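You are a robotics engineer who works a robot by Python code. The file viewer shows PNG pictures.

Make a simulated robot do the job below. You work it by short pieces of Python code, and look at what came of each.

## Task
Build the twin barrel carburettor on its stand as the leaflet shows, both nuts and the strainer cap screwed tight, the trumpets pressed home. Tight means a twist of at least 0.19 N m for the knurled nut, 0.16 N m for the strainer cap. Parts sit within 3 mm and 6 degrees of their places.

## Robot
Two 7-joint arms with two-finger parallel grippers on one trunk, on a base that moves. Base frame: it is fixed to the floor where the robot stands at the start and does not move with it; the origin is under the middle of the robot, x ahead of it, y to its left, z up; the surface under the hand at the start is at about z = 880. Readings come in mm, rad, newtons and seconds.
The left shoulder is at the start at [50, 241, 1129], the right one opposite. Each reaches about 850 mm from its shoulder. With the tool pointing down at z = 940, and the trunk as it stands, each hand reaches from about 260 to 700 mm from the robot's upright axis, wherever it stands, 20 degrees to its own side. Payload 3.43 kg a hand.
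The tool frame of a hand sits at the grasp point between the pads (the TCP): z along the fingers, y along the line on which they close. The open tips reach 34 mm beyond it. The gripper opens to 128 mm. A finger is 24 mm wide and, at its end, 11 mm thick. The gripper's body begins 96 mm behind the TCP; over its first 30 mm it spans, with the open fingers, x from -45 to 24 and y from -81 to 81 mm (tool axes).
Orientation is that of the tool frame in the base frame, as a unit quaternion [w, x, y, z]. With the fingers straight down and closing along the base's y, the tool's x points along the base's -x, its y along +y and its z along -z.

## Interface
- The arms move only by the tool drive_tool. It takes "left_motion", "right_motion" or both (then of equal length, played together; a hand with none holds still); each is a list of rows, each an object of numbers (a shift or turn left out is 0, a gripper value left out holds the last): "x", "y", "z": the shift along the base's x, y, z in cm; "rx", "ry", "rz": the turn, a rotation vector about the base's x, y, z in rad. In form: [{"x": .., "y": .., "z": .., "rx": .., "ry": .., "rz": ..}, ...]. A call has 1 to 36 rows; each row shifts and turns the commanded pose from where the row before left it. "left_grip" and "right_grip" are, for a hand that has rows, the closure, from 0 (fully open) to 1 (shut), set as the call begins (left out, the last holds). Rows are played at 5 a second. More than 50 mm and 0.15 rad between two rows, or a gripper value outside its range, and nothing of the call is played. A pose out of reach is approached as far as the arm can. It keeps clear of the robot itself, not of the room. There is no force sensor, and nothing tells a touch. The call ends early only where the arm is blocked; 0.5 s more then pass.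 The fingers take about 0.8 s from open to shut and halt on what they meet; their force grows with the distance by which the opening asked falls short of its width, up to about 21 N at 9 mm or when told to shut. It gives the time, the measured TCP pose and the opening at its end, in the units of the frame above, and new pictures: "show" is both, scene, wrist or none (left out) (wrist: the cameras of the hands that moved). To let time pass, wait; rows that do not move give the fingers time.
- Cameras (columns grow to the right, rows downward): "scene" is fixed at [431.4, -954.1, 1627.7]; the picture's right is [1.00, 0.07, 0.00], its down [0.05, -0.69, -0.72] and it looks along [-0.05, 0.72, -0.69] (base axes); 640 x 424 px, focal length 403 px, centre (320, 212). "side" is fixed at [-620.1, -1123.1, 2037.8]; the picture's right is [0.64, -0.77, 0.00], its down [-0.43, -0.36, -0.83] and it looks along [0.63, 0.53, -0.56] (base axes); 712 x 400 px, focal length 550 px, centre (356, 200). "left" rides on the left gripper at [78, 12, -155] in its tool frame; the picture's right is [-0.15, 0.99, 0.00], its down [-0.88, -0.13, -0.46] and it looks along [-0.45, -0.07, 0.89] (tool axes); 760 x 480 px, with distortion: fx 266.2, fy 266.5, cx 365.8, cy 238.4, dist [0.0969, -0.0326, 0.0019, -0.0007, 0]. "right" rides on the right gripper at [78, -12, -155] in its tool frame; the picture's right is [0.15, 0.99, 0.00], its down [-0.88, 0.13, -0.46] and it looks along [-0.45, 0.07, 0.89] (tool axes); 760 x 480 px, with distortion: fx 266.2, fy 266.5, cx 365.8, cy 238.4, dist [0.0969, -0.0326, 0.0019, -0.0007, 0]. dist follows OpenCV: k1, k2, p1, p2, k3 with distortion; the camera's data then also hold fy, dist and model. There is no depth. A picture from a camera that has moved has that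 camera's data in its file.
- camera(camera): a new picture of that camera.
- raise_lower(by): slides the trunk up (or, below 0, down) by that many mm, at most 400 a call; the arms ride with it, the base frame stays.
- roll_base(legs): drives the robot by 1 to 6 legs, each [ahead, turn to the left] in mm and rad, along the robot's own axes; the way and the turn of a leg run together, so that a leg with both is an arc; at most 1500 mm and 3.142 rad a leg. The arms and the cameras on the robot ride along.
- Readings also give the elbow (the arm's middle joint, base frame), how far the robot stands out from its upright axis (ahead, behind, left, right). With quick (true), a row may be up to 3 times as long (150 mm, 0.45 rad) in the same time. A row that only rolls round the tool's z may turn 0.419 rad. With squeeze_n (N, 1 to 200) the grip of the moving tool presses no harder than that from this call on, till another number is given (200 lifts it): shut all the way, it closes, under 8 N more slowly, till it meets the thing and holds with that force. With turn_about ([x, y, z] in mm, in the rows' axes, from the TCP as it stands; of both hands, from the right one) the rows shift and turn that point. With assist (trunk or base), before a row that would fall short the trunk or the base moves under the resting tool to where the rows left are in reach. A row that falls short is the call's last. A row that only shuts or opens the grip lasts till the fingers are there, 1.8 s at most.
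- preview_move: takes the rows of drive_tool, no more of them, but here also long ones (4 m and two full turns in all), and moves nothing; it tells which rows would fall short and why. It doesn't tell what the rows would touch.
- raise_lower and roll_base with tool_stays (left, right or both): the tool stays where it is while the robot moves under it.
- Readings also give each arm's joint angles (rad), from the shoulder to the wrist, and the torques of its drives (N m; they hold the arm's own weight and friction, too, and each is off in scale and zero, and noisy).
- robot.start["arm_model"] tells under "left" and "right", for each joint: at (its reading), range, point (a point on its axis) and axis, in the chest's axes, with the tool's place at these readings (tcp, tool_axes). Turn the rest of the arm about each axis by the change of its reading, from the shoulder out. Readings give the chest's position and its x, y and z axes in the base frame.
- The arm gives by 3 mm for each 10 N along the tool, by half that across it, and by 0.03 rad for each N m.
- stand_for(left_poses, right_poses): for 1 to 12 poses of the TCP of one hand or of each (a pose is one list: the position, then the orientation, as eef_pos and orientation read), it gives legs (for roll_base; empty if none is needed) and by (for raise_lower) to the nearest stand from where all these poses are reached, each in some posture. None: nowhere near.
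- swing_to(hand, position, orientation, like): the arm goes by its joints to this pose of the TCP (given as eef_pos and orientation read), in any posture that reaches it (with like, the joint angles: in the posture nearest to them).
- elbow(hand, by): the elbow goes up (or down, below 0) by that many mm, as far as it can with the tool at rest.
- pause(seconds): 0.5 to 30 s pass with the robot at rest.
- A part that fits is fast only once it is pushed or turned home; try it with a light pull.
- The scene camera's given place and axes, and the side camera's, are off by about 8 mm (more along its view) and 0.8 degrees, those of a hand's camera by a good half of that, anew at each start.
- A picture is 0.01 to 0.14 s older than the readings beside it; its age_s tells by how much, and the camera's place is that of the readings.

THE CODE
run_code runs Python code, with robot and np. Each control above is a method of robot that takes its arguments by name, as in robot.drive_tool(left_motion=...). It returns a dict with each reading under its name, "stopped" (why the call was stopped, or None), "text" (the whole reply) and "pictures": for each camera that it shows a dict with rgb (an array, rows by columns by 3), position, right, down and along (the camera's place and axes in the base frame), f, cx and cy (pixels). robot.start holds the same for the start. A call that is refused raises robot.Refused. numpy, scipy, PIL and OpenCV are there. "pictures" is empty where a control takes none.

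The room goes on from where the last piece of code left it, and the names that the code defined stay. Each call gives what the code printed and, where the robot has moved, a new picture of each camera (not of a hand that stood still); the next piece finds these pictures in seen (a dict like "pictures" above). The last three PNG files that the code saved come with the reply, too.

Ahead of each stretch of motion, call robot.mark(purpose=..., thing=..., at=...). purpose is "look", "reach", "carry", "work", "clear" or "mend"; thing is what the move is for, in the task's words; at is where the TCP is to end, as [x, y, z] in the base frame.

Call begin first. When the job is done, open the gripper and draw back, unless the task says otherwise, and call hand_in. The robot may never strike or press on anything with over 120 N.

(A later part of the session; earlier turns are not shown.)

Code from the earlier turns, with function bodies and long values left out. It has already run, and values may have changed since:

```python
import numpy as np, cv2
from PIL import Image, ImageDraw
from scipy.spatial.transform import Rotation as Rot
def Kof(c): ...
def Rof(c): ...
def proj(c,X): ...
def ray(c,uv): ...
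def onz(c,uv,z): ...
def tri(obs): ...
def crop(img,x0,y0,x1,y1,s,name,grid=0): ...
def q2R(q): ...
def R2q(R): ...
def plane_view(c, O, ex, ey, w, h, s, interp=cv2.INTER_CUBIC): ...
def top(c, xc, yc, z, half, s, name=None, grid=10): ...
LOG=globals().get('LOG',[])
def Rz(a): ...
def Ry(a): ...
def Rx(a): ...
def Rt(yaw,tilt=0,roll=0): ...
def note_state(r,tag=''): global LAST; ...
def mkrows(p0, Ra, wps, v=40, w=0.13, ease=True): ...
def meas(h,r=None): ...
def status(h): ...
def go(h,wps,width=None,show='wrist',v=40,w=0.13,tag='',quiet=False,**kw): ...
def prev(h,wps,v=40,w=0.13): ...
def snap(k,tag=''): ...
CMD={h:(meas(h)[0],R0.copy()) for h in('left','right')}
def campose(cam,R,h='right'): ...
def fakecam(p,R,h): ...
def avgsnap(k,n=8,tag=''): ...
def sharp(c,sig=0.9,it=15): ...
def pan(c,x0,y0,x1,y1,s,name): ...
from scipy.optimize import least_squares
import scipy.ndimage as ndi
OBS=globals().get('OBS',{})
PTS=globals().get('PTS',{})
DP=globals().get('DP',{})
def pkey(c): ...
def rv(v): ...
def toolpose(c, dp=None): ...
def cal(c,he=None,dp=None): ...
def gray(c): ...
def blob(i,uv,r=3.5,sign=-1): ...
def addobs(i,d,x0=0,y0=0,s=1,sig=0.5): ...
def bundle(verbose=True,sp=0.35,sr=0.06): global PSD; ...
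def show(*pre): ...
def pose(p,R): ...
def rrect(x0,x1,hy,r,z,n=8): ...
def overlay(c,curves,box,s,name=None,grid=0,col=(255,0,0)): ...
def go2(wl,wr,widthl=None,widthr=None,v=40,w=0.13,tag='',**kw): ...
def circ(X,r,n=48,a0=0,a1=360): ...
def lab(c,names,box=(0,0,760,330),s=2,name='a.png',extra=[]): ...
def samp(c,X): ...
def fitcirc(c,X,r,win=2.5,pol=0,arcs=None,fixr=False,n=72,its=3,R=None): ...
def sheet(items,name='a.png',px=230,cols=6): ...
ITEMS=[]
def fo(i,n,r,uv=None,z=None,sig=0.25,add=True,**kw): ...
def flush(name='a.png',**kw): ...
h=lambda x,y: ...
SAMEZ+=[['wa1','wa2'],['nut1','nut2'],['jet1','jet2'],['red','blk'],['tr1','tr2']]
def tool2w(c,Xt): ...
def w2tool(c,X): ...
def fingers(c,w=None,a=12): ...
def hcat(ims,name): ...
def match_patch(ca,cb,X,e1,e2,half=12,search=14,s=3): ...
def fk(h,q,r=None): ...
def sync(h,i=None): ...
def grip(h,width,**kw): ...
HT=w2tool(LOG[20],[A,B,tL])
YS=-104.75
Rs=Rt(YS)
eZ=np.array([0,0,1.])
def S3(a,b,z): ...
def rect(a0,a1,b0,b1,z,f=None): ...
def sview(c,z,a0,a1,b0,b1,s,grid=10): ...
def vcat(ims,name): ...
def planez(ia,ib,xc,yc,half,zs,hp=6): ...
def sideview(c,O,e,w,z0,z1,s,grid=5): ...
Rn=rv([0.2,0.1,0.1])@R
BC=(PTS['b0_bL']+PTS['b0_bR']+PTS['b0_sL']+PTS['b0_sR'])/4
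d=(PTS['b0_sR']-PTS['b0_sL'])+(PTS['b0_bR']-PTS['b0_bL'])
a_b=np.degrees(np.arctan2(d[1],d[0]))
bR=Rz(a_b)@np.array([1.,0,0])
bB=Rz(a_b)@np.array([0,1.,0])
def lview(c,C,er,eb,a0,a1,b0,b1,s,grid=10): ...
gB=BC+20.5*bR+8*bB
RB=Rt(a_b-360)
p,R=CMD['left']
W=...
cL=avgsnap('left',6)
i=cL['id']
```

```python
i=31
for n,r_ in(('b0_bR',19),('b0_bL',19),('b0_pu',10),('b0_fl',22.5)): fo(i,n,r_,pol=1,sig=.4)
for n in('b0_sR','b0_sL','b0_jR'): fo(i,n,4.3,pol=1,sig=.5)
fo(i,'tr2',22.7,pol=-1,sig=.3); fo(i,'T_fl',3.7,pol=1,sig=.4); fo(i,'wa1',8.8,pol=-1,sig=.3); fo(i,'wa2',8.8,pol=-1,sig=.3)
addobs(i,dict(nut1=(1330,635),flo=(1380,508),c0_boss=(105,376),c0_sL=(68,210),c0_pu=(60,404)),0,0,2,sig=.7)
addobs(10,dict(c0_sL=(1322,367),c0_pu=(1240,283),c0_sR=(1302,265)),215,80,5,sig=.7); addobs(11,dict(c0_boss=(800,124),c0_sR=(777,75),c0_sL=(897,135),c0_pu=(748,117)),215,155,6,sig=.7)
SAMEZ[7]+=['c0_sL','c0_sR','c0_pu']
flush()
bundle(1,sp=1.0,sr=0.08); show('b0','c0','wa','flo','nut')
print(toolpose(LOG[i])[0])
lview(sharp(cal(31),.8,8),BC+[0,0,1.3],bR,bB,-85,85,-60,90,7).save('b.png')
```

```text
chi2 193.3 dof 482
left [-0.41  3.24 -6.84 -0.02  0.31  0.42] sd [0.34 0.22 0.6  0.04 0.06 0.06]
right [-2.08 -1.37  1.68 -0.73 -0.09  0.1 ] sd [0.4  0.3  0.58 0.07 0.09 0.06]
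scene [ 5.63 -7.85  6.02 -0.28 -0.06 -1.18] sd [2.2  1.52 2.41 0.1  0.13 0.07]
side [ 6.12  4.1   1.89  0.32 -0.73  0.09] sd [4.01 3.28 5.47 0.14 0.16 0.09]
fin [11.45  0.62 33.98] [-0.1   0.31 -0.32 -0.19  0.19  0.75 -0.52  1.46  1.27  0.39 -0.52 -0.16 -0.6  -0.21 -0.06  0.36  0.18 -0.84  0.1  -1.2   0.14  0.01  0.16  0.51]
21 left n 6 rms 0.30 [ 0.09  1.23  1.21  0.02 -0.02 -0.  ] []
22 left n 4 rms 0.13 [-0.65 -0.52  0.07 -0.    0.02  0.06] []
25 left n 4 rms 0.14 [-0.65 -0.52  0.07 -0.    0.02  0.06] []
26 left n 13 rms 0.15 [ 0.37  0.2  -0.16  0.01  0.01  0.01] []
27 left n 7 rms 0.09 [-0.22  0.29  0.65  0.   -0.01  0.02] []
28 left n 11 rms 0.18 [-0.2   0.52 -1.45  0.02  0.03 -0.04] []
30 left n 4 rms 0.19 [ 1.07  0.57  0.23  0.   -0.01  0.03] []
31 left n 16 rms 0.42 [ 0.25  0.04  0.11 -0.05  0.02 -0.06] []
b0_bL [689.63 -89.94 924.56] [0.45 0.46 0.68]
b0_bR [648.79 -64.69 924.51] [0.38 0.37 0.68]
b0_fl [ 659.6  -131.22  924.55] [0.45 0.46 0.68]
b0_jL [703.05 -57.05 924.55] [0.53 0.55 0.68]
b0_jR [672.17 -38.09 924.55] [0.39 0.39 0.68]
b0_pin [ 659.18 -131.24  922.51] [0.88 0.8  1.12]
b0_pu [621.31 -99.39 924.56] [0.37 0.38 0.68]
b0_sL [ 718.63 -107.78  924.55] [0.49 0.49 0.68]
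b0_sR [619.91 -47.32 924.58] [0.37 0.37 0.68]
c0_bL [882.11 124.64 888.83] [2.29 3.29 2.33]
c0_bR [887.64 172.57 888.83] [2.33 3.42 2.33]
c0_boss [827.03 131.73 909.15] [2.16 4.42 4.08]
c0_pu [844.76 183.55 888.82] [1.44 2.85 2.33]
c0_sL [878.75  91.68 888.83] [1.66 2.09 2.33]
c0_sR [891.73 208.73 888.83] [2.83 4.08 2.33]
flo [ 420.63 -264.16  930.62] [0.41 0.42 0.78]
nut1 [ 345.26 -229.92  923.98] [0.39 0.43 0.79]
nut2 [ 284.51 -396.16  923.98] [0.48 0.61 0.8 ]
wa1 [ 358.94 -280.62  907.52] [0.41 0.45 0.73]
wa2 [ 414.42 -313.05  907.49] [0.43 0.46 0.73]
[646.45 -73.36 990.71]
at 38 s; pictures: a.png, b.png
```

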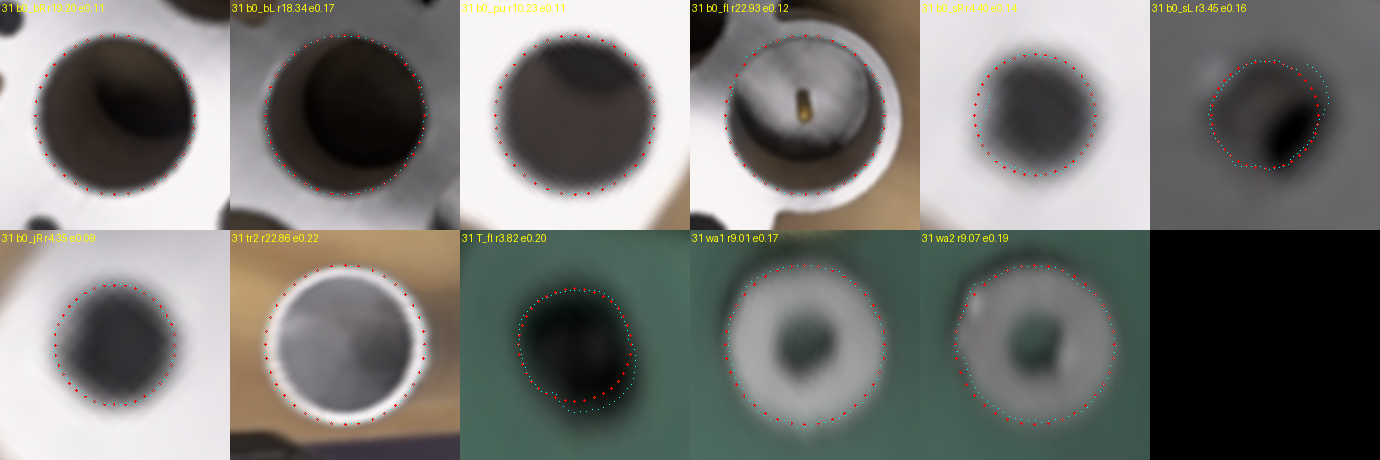

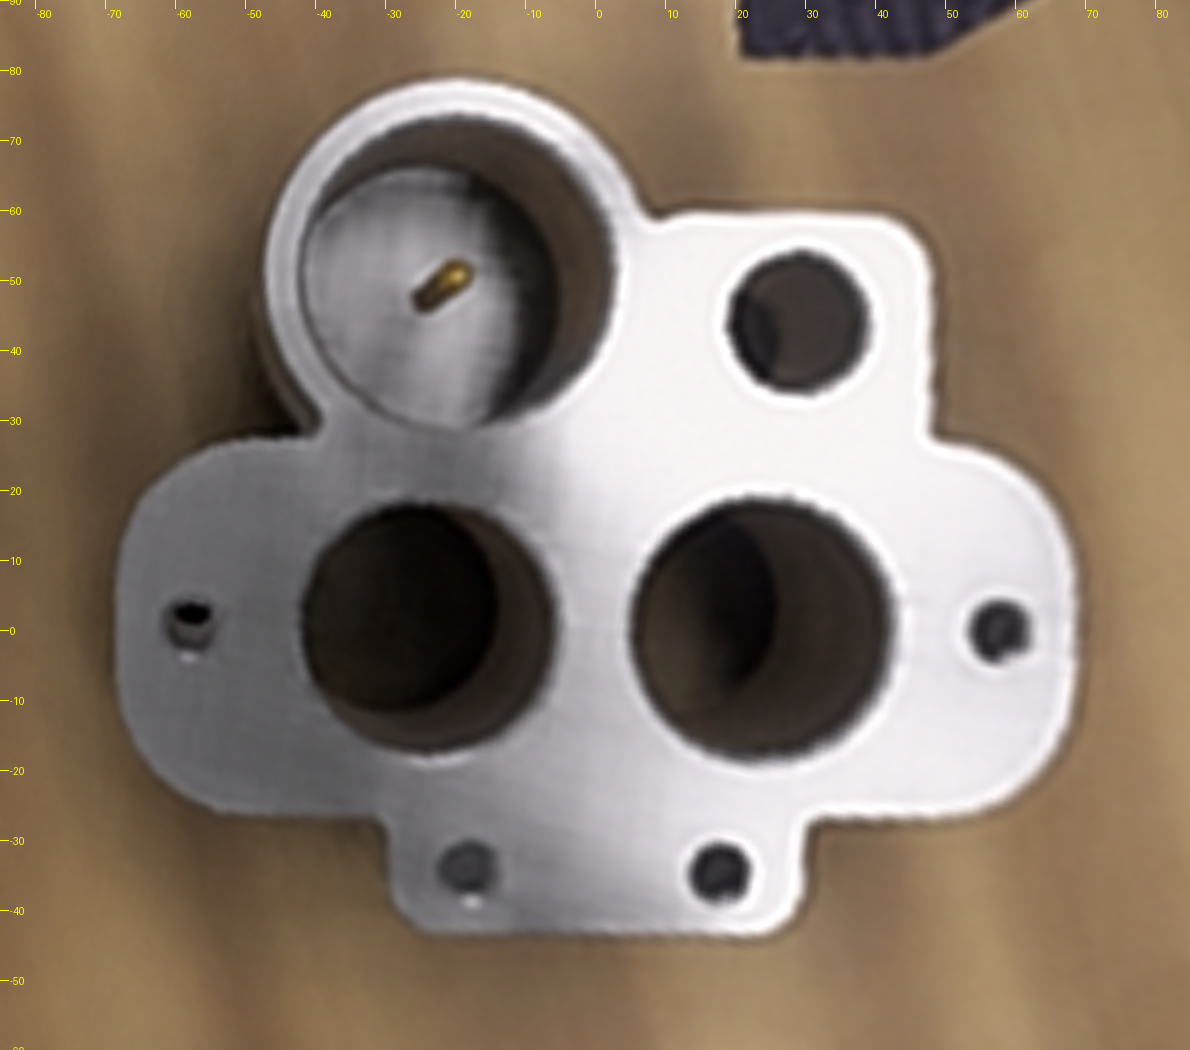

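```python
sync('left',31)
gB=BC+20.3*bR+8.1*bB
go('left',[([gB[0],gB[1],945],RB,24),([gB[0],gB[1],922],None,12)],show=None)
grip('left',0)
cL=avgsnap('left',6); i=cL['id']; print(i)
fo(i,'T_fl',3.7,pol=1,sig=.4); fo(i,'tr2',22.7,pol=-1,sig=.3,add=False)
lab(i,[n for n in PTS if n[0] in 'ST' or n[:2] in('b0','tr','ti','c0')],name='a.png'); ITEMS.clear()
```

```text
left t 39.1 pos [650.3 -73.9 922.8] err [ 2.36 -0.14  0.8 ] roterr(deg) [ 0.    0.   -0.21] w 128.1 stopped None
   q [1.503, 0.356, -1.613, 0.845, 1.567, -1.478, -2.77] tau [18.87, -0.29, 4.87, -0.61, -0.22, 0.15, -0.06] chest [0.5, -0.3, 1207.7]
   pics [] rows 4
left t 40.2 pos [650.1 -74.1 922.8] err [ 2.16 -0.34  0.8 ] roterr(deg) [-0.11  0.03 -0.32] w 103.7 stopped None
   q [1.503, 0.356, -1.613, 0.846, 1.567, -1.478, -2.77] tau [18.6, -0.67, 4.72, -0.75, -0.18, 0.04, -0.07] chest [0.5, -0.3, 1207.7]
32
at 40 s; pictures: scene, left, side, a.png
```

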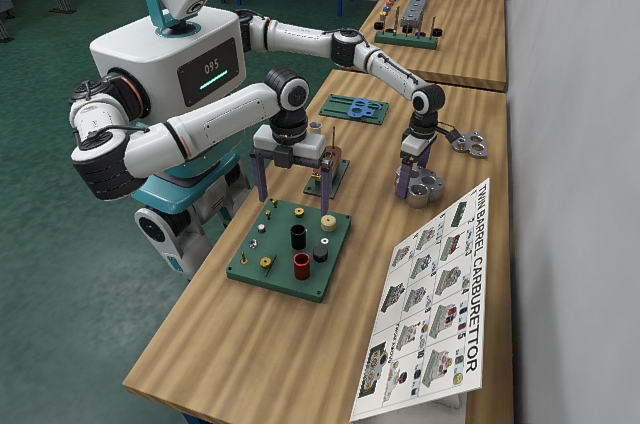

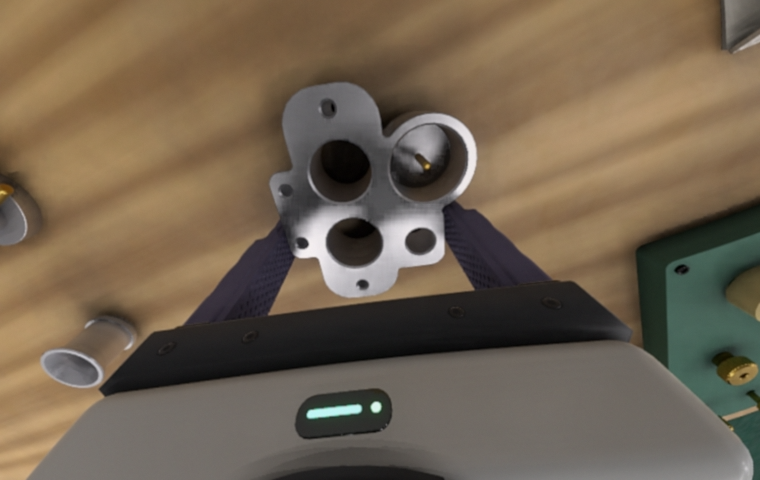

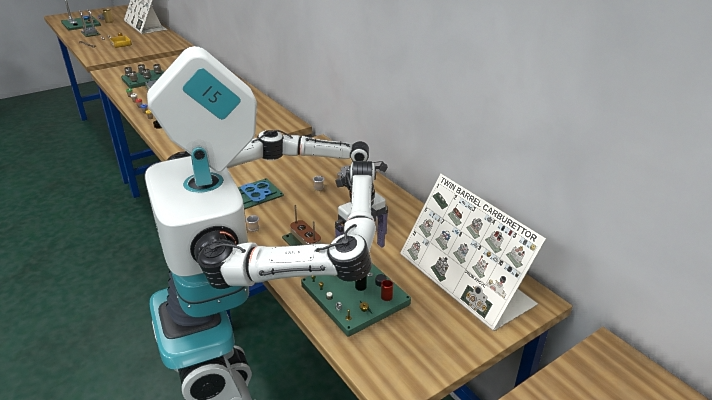

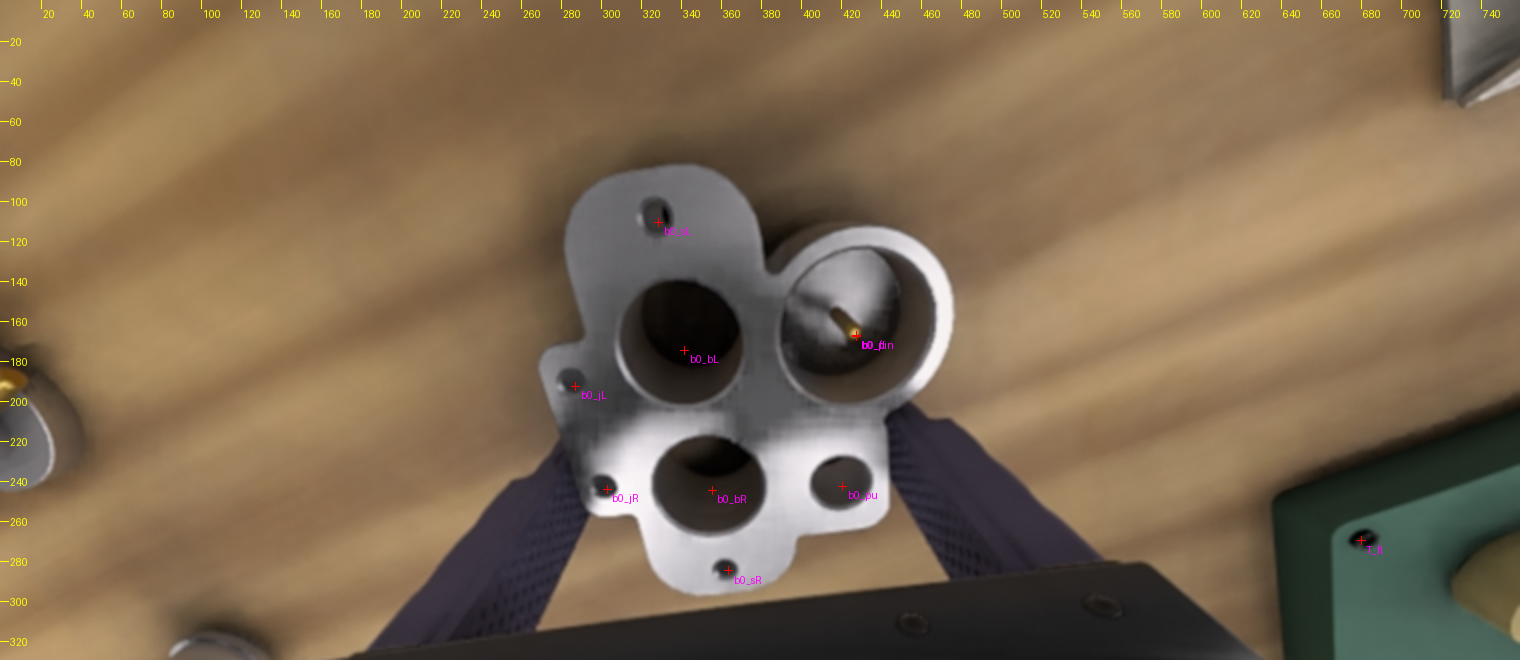

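```python
open('/workdir/g.py','w').write('''
def seg(p,q,step=2.):
    p=np.array(p,float);q=np.array(q,float); L=np.linalg.norm(q-p); n=max(2,int(L/step)); t=(np.arange(n)+.5)/n; d=(q-p)/L
    return p+t[:,None]*(q-p), np.tile([d[1],-d[0]],(n,1))
def arc(c,r,a0=0,a1=360,step=2.):
    n=max(6,int(abs(a1-a0)*np.pi/180*r/step)); a=np.radians(a0+(np.arange(n)+.5)/n*(a1-a0)); d=np.stack([np.cos(a),np.sin(a)],1)
    return np.array(c,float)+r*d,d
def mkmodel(parts):
    # parts: list of (pts2,normals2,z,group); each group gets one offset parameter
    Pm=np.concatenate([np.c_[p,np.full(len(p),z)] for (p,n),z,g in parts]); N=np.concatenate([np.c_[n,np.zeros(len(n))] for (p,n),z,g in parts]); G=np.concatenate([np.full(len(p),g) for (p,n),z,g in parts])
    return Pm,N,G
def fitmodel(c,model,X,R,dof=(0,1,5),wins=(2.5,1.6,1.2,1.0),name=None,offs=0.25,s=6):
    Pm,N,G=model; ng=G.max()+1; off=np.zeros(ng); X=np.array(X,float); dof=list(dof)
    for win in wins:
        Pw=X+(Pm+N*off[G][:,None])@R.T; Nw=N@R.T; t=np.arange(-win,win+1e-6,.1)
        sm=samp(c,Pw[:,None]+Nw[:,None]*t[None,:,None]); g=np.linalg.norm(ndi.gaussian_filter1d(sm,2.,axis=1,order=1,mode='nearest'),axis=2)
        j=g.argmax(1); w=g.max(1); ok=(j>0)&(j<len(t)-1); w=np.minimum(w/np.median(w[ok]),1)*ok
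        E=Pw+Nw*t[j][:,None]; Eu=proj(c,E); T=np.cross(R[:,2],Nw); tu=proj(c,E+T*.1)-Eu; nu=np.stack([tu[:,1],-tu[:,0]],1); nu/=np.linalg.norm(nu,axis=1)[:,None]
        def f(p):
            q=np.zeros(6); q[dof]=p[:len(dof)]; o=p[len(dof):]
            e=((proj(c,X+q[:3]+(Pm+N*o[G][:,None])@(rv(q[3:])@R).T)-Eu)*nu).sum(1)
            return np.r_[e*w/0.3,o/offs]
        r=least_squares(f,np.r_[np.zeros(len(dof)),off],loss='cauchy',f_scale=1.2); q=np.zeros(6); q[dof]=r.x[:len(dof)]; off=r.x[len(dof):]
        X=X+q[:3]; R=rv(q[3:])@R
    e=r.fun[:len(Pm)][ok]*.3
    if name:
        lo=Pm.min(0)-10; hi=Pm.max(0)+10
        im=Image.fromarray(plane_view(c,X+R@[lo[0],hi[1],0],R[:,0],-R[:,1],hi[0]-lo[0],hi[1]-lo[1],s)); d=ImageDraw.Draw(im)
        def tp(Q):
            dd=Q-c['position']; k=((X-c['position'])@R[:,2])/(dd@R[:,2]); return (c['position']+dd*k[:,None]-X)@R
        for p in tp(X+(Pm+N*off[G][:,None])@R.T): u,v=(p[0]-lo[0])*s,(hi[1]-p[1])*s; d.ellipse([u-1,v-1,u+1,v+1],fill=(255,0,0))
        for p in tp(E[ok]): d.point([((p[0]-lo[0])*s,(hi[1]-p[1])*s)],fill=(0,255,255))
        im.save(name)
    print('   fit med %.2f px, ok %d/%d, off'%(np.median(np.abs(e)),ok.sum(),len(ok)),off)
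    return X,R
def stadium(L=69,W=27,r=20,back=True):
    o=[seg((-L,W-r),(-L,-W+r)),arc((-L+r,-W+r),r,180,270),arc((L-r,-W+r),r,270,360),seg((L,-W+r),(L,W-r)),arc((L-r,W-r),r,0,85),arc((-L+r,W-r),r,90,180)]
    return o
def eul(R,Rref): return np.degrees(Rot.from_matrix(R@Rref.T).as_rotvec())
''')
exec(open('/workdir/g.py').read())
BODY=mkmodel([(s_,0,0) for s_ in stadium()+[seg((-48,-27),(-33,-27)),seg((33,-27),(48,-27)),seg((-22,-43.7),(22,-43.7)),seg((-30,-30),(-30,-36)),seg((30,-36),(30,-30)),seg((40,59.7),(14,59.7)),seg((48,30),(48,51)),arc((-19.5,51),27.7,25,215)]]
  +[(arc((-24,0),19.1),0,1),(arc((24,0),19.1),0,1),(arc((29,44),10.2),0,1),(arc((-19.5,51),22.8),0,1)]+[(arc(c_,4.5,step=1.5),0,1) for c_ in[(-58,0),(58,0),(-18,-35),(18,-35)]])
Rb=Rz(a_b)
for i in(28,31,32):
    X,R=fitmodel(cal(i),BODY,BC+[0,0,1.2],Rb,dof=range(6) ,name='a.png'); print(i,X,eul(R,Rb))
    X,R=fitmodel(cal(i),BODY,BC+[0,0,1.2],Rb,dof=(0,1,2,5) ,name='a.png'); print(i,X,eul(R,Rb))
pt,Rt_=toolpose(LOG[32]); HB=(Rt_.T@(X-pt),Rt_.T@R); print(HB)
```

```text
fit med 0.19 px, ok 478/478, off [-0.03 -0.91]
28 [668.95 -77.1  925.15] [-0.03  0.2  -0.1 ]
   fit med 0.18 px, ok 478/478, off [ 0.   -0.89]
28 [669.29 -77.3  924.71] [ 0.    0.   -0.08]
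   fit med 0.18 px, ok 478/478, off [-0.3  -0.16]
31 [669.65 -77.47 925.25] [-0.78  1.12  0.11]
   fit med 0.20 px, ok 478/478, off [-0.28 -0.16]
31 [669.53 -77.63 925.59] [ 0.    0.   -0.08]
   fit med 0.21 px, ok 478/478, off [-0.39  0.04]
32 [671.08 -77.34 925.59] [-0.81  0.71  0.17]
   fit med 0.30 px, ok 478/478, off [-0.34  0.07]
32 [670.89 -77.58 925.68] [ 0.    0.   -0.11]
(array([19.52, -7.97, -2.85]), array([[-1.,  0.,  0.],
       [ 0.,  1.,  0.],
       [-0.,  0., -1.]]))
at 40 s; pictures: a.png
```

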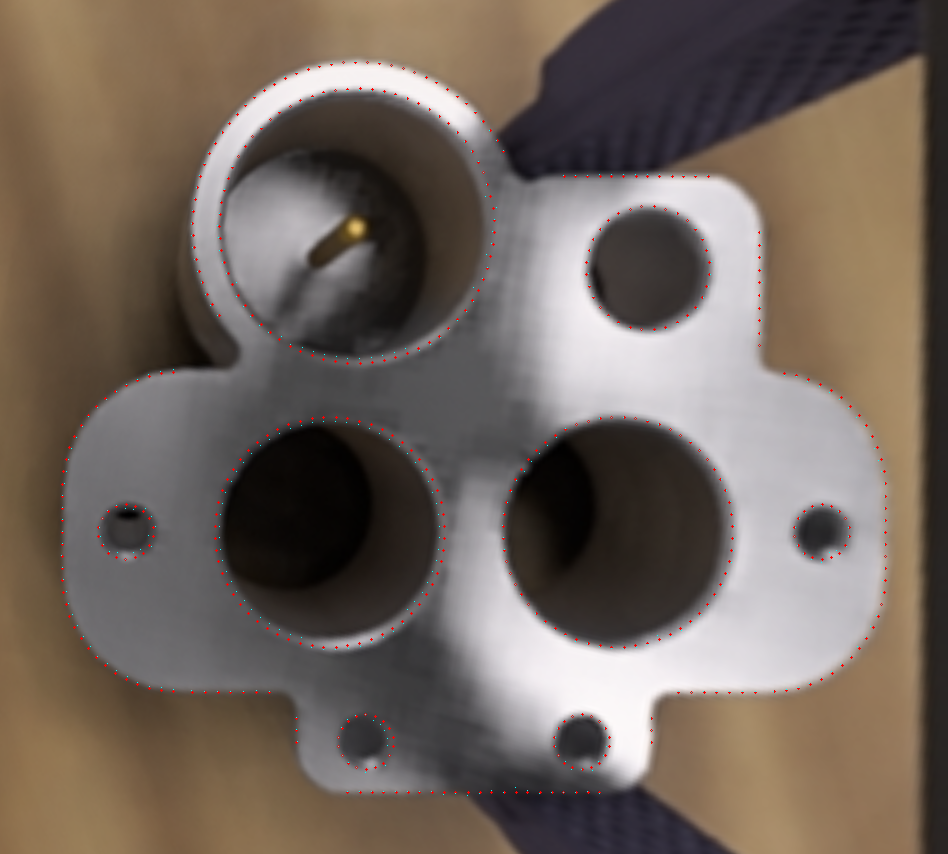

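```python
sync('left',32); p,R=CMD['left']; CMD['left']=(p+[-1.2,0.2,0],R); p,R=CMD['left']
SC2=np.array([410.0,-37.6,0])
tgt=SC2-Rs@np.array([HB[0][0],HB[0][1],0]); print(tgt)
robot.mark(purpose='carry',thing='main body',at=[tgt[0],tgt[1],986])
go('left',[(p+[0,0,12],None,6),(p+[-8,0,60],None,24),([570,-68,1075],Rt(-175),30),([tgt[0]+10,tgt[1],1080],Rs,25),([tgt[0],tgt[1],1069],Rs,7)],w=0.12,show=None)
cL=avgsnap('left',6); i=cL['id']; print(i)
lab(i,[n for n in PTS if n[0] in 'ST' or n[:2] in('tr','ti','c0')],name='a.png')
```

```text
[412.74 -58.51   0.  ]
left t 45.8 pos [ 412.8  -58.1 1068.4] err [ 0.06  0.41 -0.6 ] roterr(deg) [-0.3   0.2   0.05] w 103.7 stopped None
   q [1.826, 0.627, -1.559, 1.929, 1.826, -1.641, -0.079] tau [17.14, -1.15, 8.82, -2.57, -0.25, -0.16, -0.06] chest [0.9, 0.4, 1210.4]
   pics [] rows 25
33
at 46 s; pictures: scene, left, side, a.png
```

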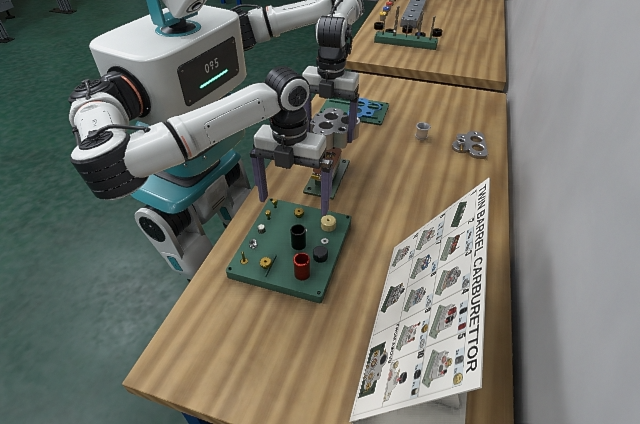

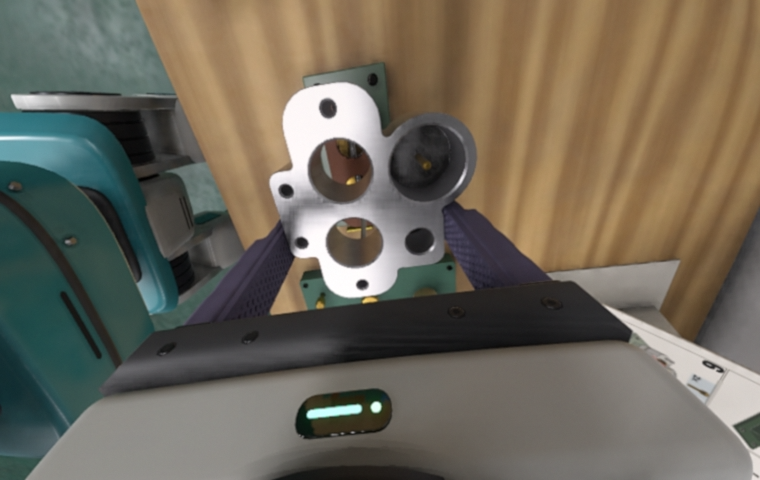

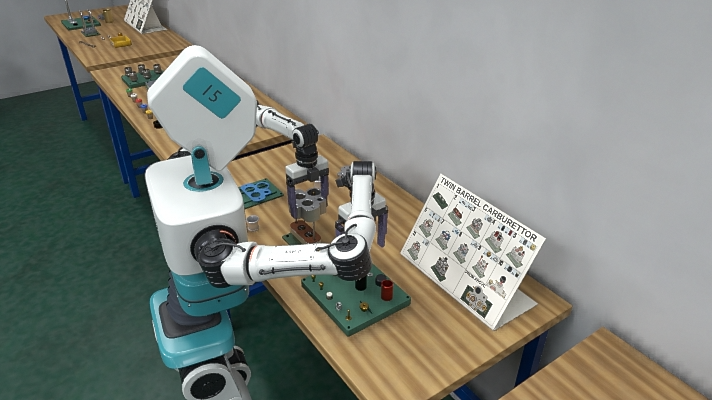

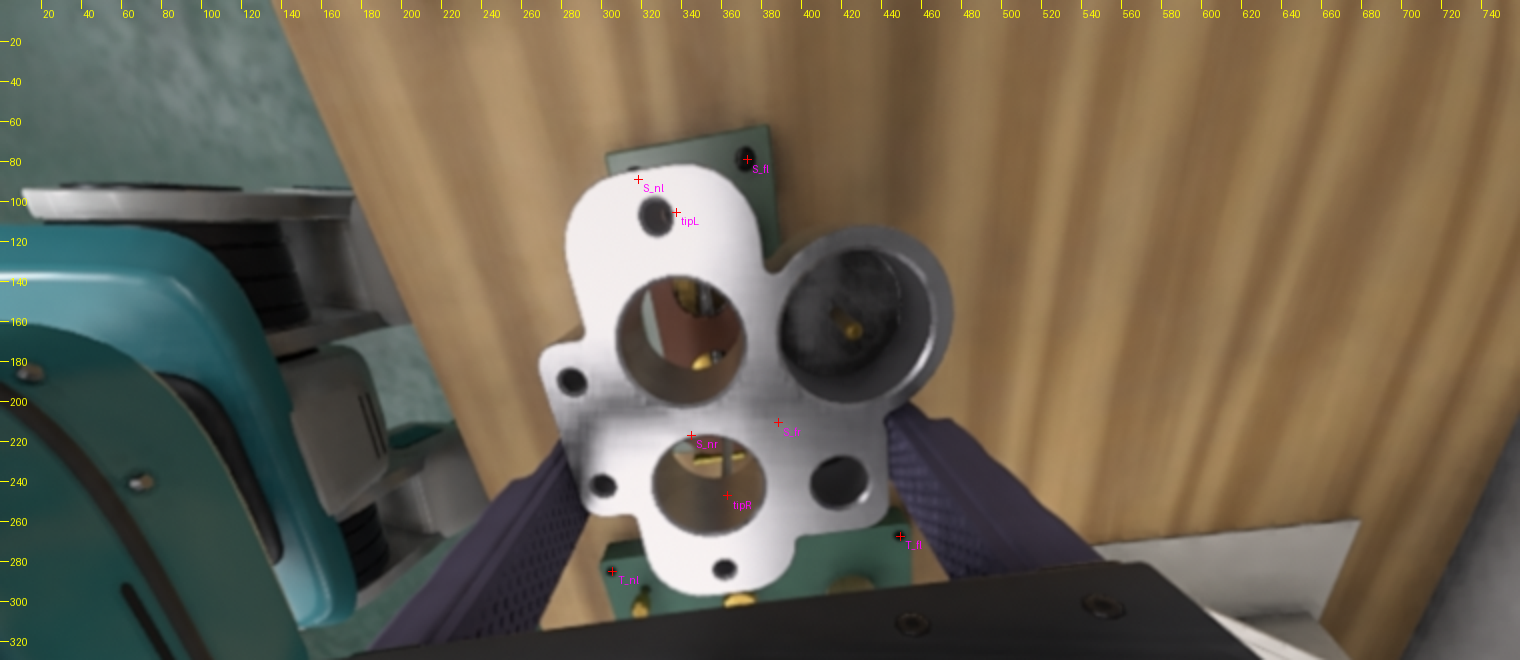

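```python
vcat([sview(sharp(cal(i),.8,8),888,-100,-50,-55,55,7).rotate(90,expand=True) for i in(22,28,33)],'a.png')
PLATE=mkmodel([(seg((-88,-43),(-88,43),1.5),0,0),(seg((-86,43),(-70,43),1),0,0),(seg((-80,-43),(-86,-43),1),0,0)])
for i in(17,21,22,28,30):
    c=cal(i); X,R=fitmodel(c,mkmodel([(seg((-88,41),(-88,-41),1.5),0,0),(seg((-66,43),(-86,43),1),0,0),(seg((-86,-43),(-72,-43),1),0,0)]),S3(0,0,888),Rz(YS),dof=(0,1),offs=1); print(i,X)
```

```text
fit med 0.06 px, ok 88/88, off [0.1]
17 [410.54 -37.36 888.  ]
   fit med 0.05 px, ok 88/88, off [0.36]
21 [410.38 -37.71 888.  ]
   fit med 0.01 px, ok 88/88, off [0.45]
22 [410.41 -37.74 888.  ]
   fit med 0.08 px, ok 88/88, off [0.32]
28 [410.23 -37.78 888.  ]
   fit med 0.05 px, ok 88/88, off [0.37]
30 [410.27 -37.67 888.  ]
at 46 s; pictures: a.png
```

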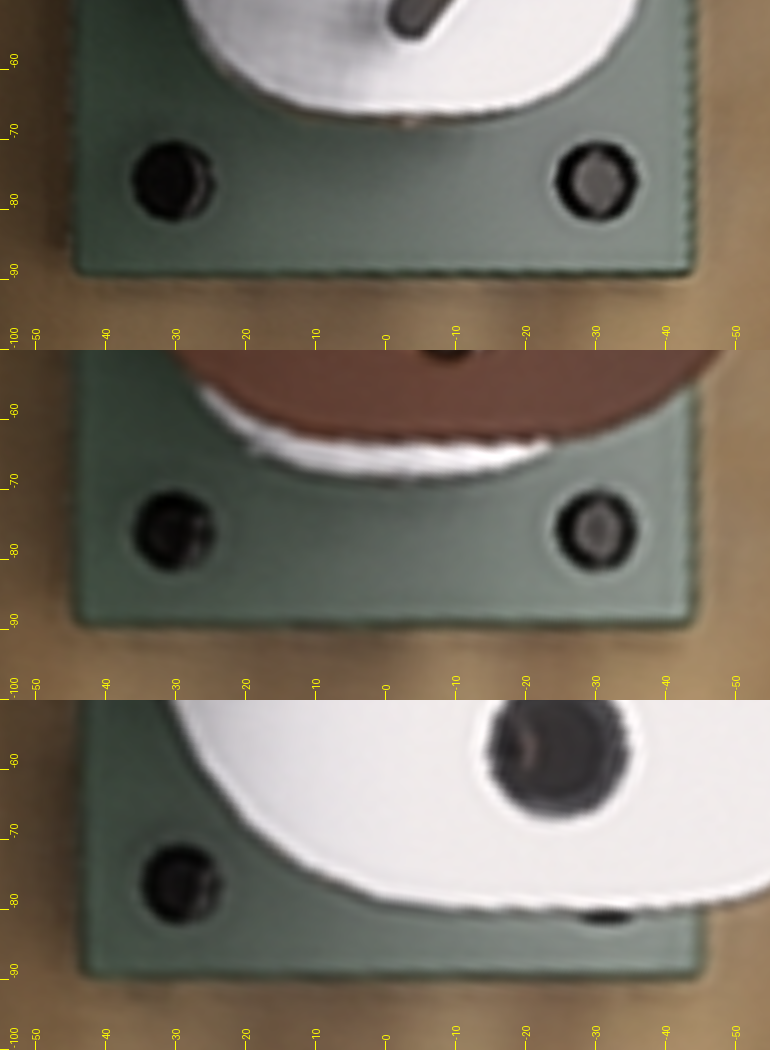

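```python
def corner(i,n,a,b,La=8,Lb=14,z=888):
    sb=np.sign(b)
    e1=seg((a,b-sb*1.5),(a,b-sb*Lb),.7); e1=(e1[0],np.tile([-1,0],(len(e1[0]),1)))
    e2=seg((a+1.5,b),(a+La,b),.5); e2=(e2[0],np.tile([0,sb],(len(e2[0]),1)))
    import io,contextlib
    with contextlib.redirect_stdout(io.StringIO()):
        X,R=fitmodel(cal(i),mkmodel([(e1,0,0),(e2,0,0)]),S3(0,0,z),Rz(YS),dof=(0,1),offs=1e-3)
    Xc=X+R@[a,b,0]; OBS[(i,n)]=(proj(cal(i),Xc)[0],0.25); PTS.setdefault(n,Xc); return Xc
for i in(4,17,21,22,28,30,33):
    print(i,corner(i,'S_cfl',-88.4,43.4),corner(i,'S_cnl',-88.4,-43.4))
SAMEZ.append(['S_cfl','S_cnl'])
i=33
fo(i,'S_fl',5.6,pol=1); fo(i,'T_fl',3.7,pol=1,sig=.4); fo(i,'T_nl',3.7,pol=1,sig=.4); ITEMS.clear()
bundle(1,sp=1.0,sr=0.08); show('S_','P_')
def held(i,model,H,dof=(0,1,2,5),name=None):
    pt,Rt_=toolpose(LOG[i]); X,R=fitmodel(cal(i),model,pt+Rt_@H[0],Rt_@H[1],dof=dof,name=name)
    print('   in tool',Rt_.T@(X-pt),np.degrees(Rot.from_matrix(H[1].T@Rt_.T@R).as_rotvec())); return X,R
held(32,BODY,HB,range(6)); held(33,BODY,HB,range(6))
X,R=held(33,BODY,HB); print(X,eul(R,Rz(YS)),'bottom holes',X+R@[-58,0,-46],X+R@[58,0,-46])
for j in(21,22,28,30):
    c=cal(j)
PTS['tipL']=onz(cal(28),blob(28,proj(cal(28),[424.6,18.7,1015.7])[0],2.5,1),1015.7)[0]
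print('tipL',PTS['tipL'],onz(cal(30),blob(30,(340,155.5),4,1),1015.7)[0],tool2w(LOG[25],HT)[2])
print(tool2w(LOG[25],[[23.08,-0.03,22.45],[-24.96,-0.13,22.16]]))
```

```text
4 [476.03  37.19 888.  ] [388.86  60.22 888.  ]
17 [474.64  36.89 888.  ] [391.15  58.81 888.  ]
21 [474.95  37.98 888.  ] [390.92  58.77 888.  ]
22 [475.17  37.93 888.  ] [390.94  58.82 888.  ]
28 [474.71  38.18 888.  ] [390.85  58.68 888.  ]
30 [476.26  37.57 888.  ] [390.84  58.8  888.  ]
33 [473.91  38.7  888.  ] [390.05  59.17 888.  ]
chi2 269.9 dof 514
left [-0.43  3.26 -6.82 -0.02  0.31  0.43] sd [0.33 0.22 0.59 0.04 0.06 0.06]
right [-2.05 -1.37  1.73 -0.73 -0.1   0.1 ] sd [0.39 0.3  0.57 0.07 0.09 0.06]
scene [ 5.78 -8.03  6.05 -0.28 -0.05 -1.18] sd [2.19 1.49 2.4  0.1  0.13 0.07]
side [ 5.97  3.93  2.2   0.32 -0.72  0.09] sd [4.   3.26 5.47 0.14 0.16 0.09]
fin [11.45  0.61 33.98] [-0.13  0.32 -0.34 -0.18  0.17  0.7  -0.54  1.41  1.27  0.39 -0.53 -0.16 -0.59 -0.18 -0.06  0.38  0.16 -0.84  0.08 -1.2   0.1  -0.03  0.13  0.48]
25 left n 4 rms 0.15 [-0.71 -0.55  0.04 -0.    0.02  0.06] []
26 left n 13 rms 0.15 [ 0.37  0.31 -0.19  0.01  0.01  0.02] []
27 left n 7 rms 0.09 [-0.22  0.4   0.61  0.   -0.01  0.02] []
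28 left n 13 rms 0.22 [-0.12  0.47 -1.46  0.02  0.05 -0.04] []
30 left n 6 rms 0.59 [ 0.87  0.62  0.01 -0.03 -0.04  0.05] [('S_cfl', 1.3)]
31 left n 16 rms 0.43 [ 0.31 -0.04  0.06 -0.04  0.02 -0.06] []
32 left n 1 rms 0.09 [-0.5   0.47  0.4  -0.01  0.01 -0.02] []
33 left n 5 rms 0.18 [ 0.75 -0.56  0.12  0.   -0.02 -0.04] []
P_l [415.99 -14.85 924.96] [0.35 0.36 0.68]
P_r [403.83 -61.3  924.96] [0.34 0.35 0.68]
S_cfl [475.07  37.84 888.16] [0.31 0.31 0.8 ]
S_cnl [390.87  58.74 888.15] [0.34 0.33 0.8 ]
S_fl [458.38  27.97 890.08] [0.29 0.3  0.66]
S_fr [ 419.81 -118.88  890.09] [0.34 0.35 0.66]
S_nl [400.4   43.21 890.08] [0.31 0.31 0.66]
S_nr [ 361.72 -103.72  890.1 ] [0.35 0.38 0.66]
   fit med 0.21 px, ok 478/478, off [-0.39  0.04]
   in tool [19.54 -8.26 -2.72] [ 1.06 -0.21  0.28]
   fit med 0.19 px, ok 478/478, off [-0.4   0.17]
   in tool [19.29 -8.03 -2.27] [ 0.02 -0.21 -0.34]
   fit med 0.18 px, ok 478/478, off [-0.42  0.17]
   in tool [19.29 -8.01 -2.43] [-0.    0.   -0.36]
[ 410.72  -37.95 1070.88] [-0.34  0.52 -0.19] bottom holes [ 425.25   17.81 1024.41] [ 395.36  -94.26 1025.35]
tipL [ 424.22   18.75 1015.7 ] [ 423.71   18.66 1015.7 ] [ 424.34   19.37 1015.89]
[[415.95 -14.46 939.03]
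 [403.86 -60.95 939.44]]
at 46 s; pictures: none, as the robot has not moved
```

```python
for k in [(30,'S_cfl'),(4,'S_cfl'),(4,'S_cnl'),(17,'S_cfl')]: OBS.pop(k)
bundle(0,sp=1.0,sr=0.08)
X,R=held(33,BODY,HB); pt,Rt_=toolpose(LOG[33]); HB=(Rt_.T@(X-pt),Rt_.T@R)
def toolfor(H,X,R): Rt_=R@H[1].T; return np.array(X,float)-Rt_@H[0],Rt_
sync('left',33)
pa,Ra=toolfor(HB,[409.75,-37.55,1066.5],Rz(YS+0.05)); print(pa,CMD['left'][0])
go('left',[(pa,Ra),(pa+[0,0,-14],None,4)],show=None)
cL=avgsnap('left',4); i=cL['id']; print(i)
X,R=held(i,BODY,HB); print(X)
```

```text
fit med 0.18 px, ok 478/478, off [-0.42  0.17]
   in tool [19.29 -8.02 -2.4 ] [-0.    0.   -0.36]
[ 412.7   -58.22 1064.07] [ 413.54  -58.54 1068.46]
left t 47.1 pos [ 412.   -57.8 1048.9] err [-0.7   0.42 -1.17] roterr(deg) [ 0.34 -0.2   0.27] w 103.7 stopped None
   q [1.799, 0.62, -1.583, 1.95, 1.782, -1.621, -0.049] tau [17.19, -0.52, 9.28, -2.07, -0.17, -0.14, -0.06] chest [0.9, 0.4, 1210.4]
   pics [] rows 5
34
   fit med 0.18 px, ok 478/478, off [-0.41  0.17]
   in tool [19.28 -8.   -2.41] [ 0.   -0.   -0.01]
[ 408.93  -37.16 1051.43]
at 47 s; pictures: scene, left, side
```

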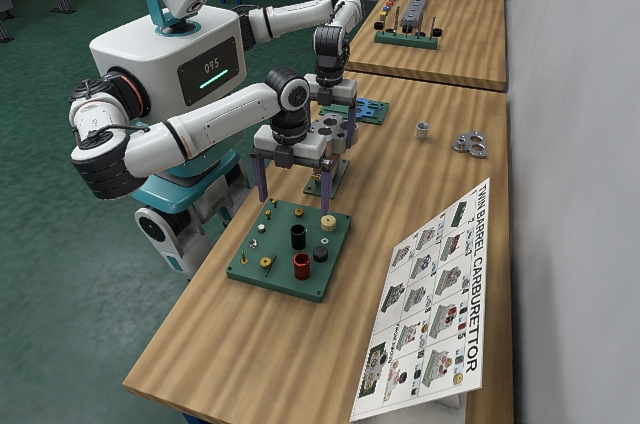

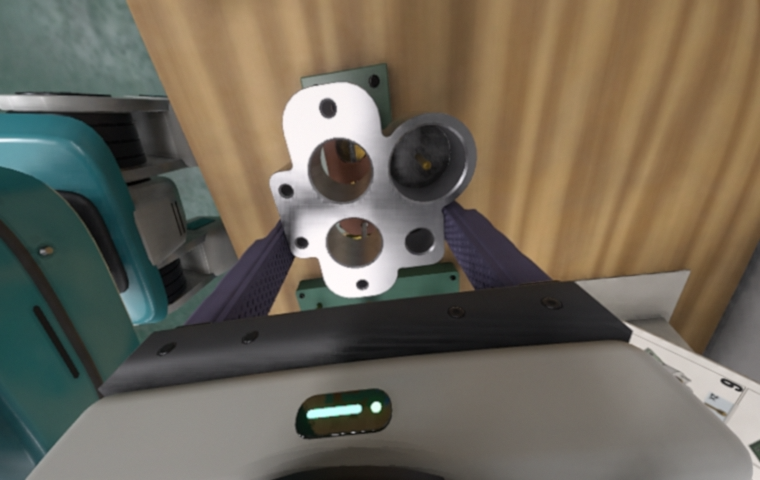

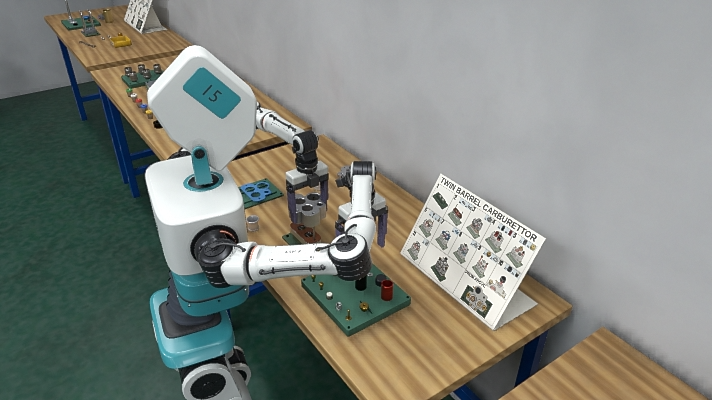

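```python
p,R=CMD['left']
go('left',[([p[0]+.2,p[1]-.1,997],None,11),([p[0]+.2,p[1]-.1,984],None,4.5)],show=None)
cL=avgsnap('left',4); i=cL['id']; print(i)
fo(i,'S_fl',5.6,pol=1); corner(i,'S_cfl',-88.4,43.4); corner(i,'S_cnl',-88.4,-43.4); ITEMS.clear()
bundle(0,sp=1.0,sr=0.08); print(DP[pkey(LOG[i])])
X,R=held(i,BODY,HB); print(X,eul(R,Rz(YS)))
```

```text
left t 49.1 pos [411.9 -57.9 988.2] err [-1.    0.42  4.2 ] roterr(deg) [0.29 0.05 0.27] w 103.7 stopped None
   q [1.679, 0.625, -1.656, 1.976, 1.641, -1.524, -0.038] tau [13.24, -2.72, 6.43, -0.27, 0.13, 0.33, 0.05] chest [-0.0, -0.3, 1213.6]
   pics [] rows 8
35
[-0.09  0.01 -3.05 -0.04  0.   -0.  ]
   fit med 0.16 px, ok 478/478, off [-0.47  0.17]
   in tool [19.33 -7.97 -2.42] [ 0. -0. -0.]
[408.87 -37.21 987.69] [ 0.26 -0.14  0.17]
at 49 s; pictures: scene, left, side
```

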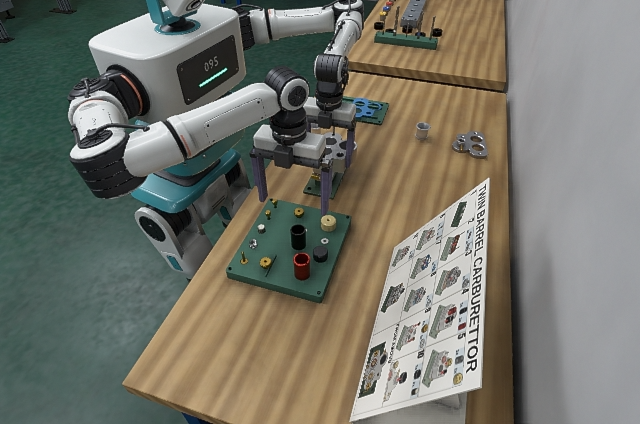

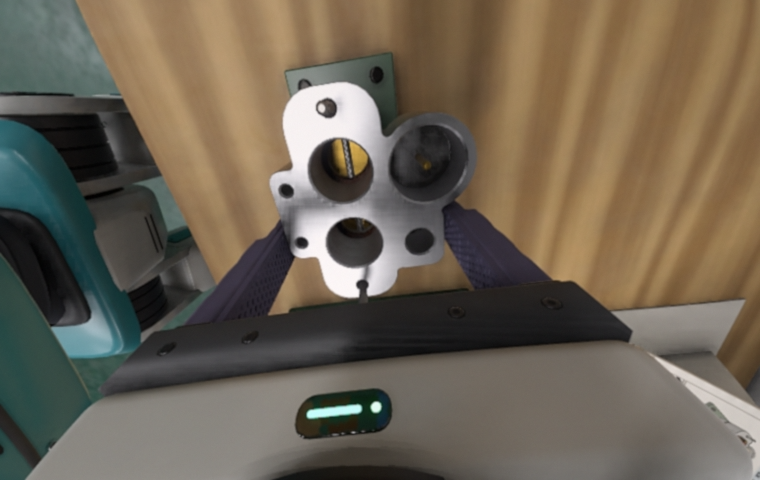

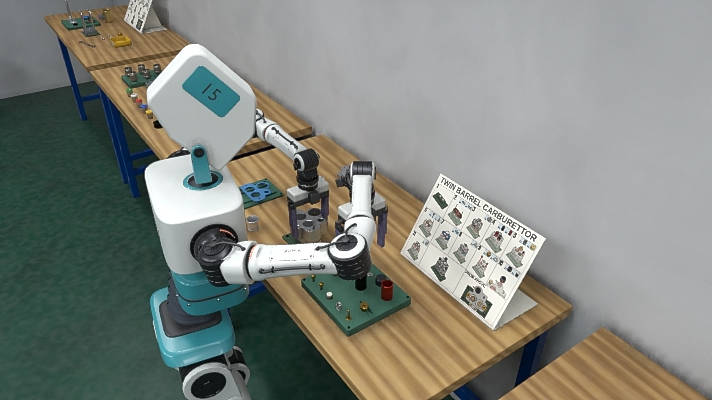

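```python
robot.mark(purpose='clear',thing='main body',at=[415,-45,1065])
grip('left',126)
cL=avgsnap('left',6); i=cL['id']; print(i)
fo(i,'S_fl',5.6,pol=1); corner(i,'S_cfl',-88.4,43.4); corner(i,'S_cnl',-88.4,-43.4); ITEMS.clear()
bundle(0,sp=1.0,sr=0.08); print(DP[pkey(LOG[i])])
X,R=held(i,BODY,HB,name='a.png'); print(X,eul(R,Rz(YS)))
show('red','blk','cap','flo','jet','str','nut','wa','T_')
vcat([sideview(sharp(cal(10),.6,8),PTS['red'],np.array([1.,0,0]),120,880,980,6),sideview(sharp(cal(7),.6,8),PTS['red'],np.array([.6,-.8,0]),120,880,980,6)],'b.png')
```

```text
left t 50.1 pos [410.9 -58.4 984.6] err [-2.   -0.08  0.6 ] roterr(deg) [0.29 0.05 0.1 ] w 125.7 stopped None
   q [1.672, 0.625, -1.662, 1.981, 1.632, -1.517, -0.035] tau [13.81, -0.65, 6.25, -0.78, -0.23, 0.04, -0.13] chest [-0.2, -0.5, 1213.3]
36
[ 0.08  0.31  0.07  0.   -0.   -0.  ]
   fit med 0.15 px, ok 478/478, off [-0.46  0.19]
   in tool [19.31 -6.93 -6.52] [-0.   -0.    0.02]
[408.98 -37.72 991.33] [ 0.32 -0.06  0.29]
T_fl [ 469.48 -227.99  906.22] [0.34 0.35 0.64]
T_fr [ 407.94 -461.95  906.21] [0.51 0.6  0.65]
T_nl [ 264.82 -174.06  906.21] [0.37 0.44 0.65]
T_nr [ 203.67 -407.65  906.2 ] [0.63 0.77 0.65]
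blk [ 352.62 -327.2   958.11] [0.41 0.5  0.97]
cap [ 405.86 -362.4   928.83] [0.52 0.67 1.42]
flo [ 420.61 -264.2   930.67] [0.39 0.4  0.76]
jet1 [ 279.82 -199.94  931.46] [0.4  0.49 1.55]
jet2 [ 268.45 -243.23  931.46] [0.43 0.45 1.55]
nut1 [ 345.24 -229.96  924.03] [0.37 0.4  0.77]
nut2 [ 284.49 -396.2   924.03] [0.47 0.59 0.78]
red [ 368.1  -413.92  958.12] [0.47 0.66 0.97]
str [ 257.21 -286.46  921.51] [0.51 0.5  1.92]
wa1 [ 358.92 -280.66  907.59] [0.39 0.43 0.7 ]
wa2 [ 414.4  -313.09  907.56] [0.41 0.44 0.7 ]
at 50 s; pictures: scene, left, side, a.png, b.png
```

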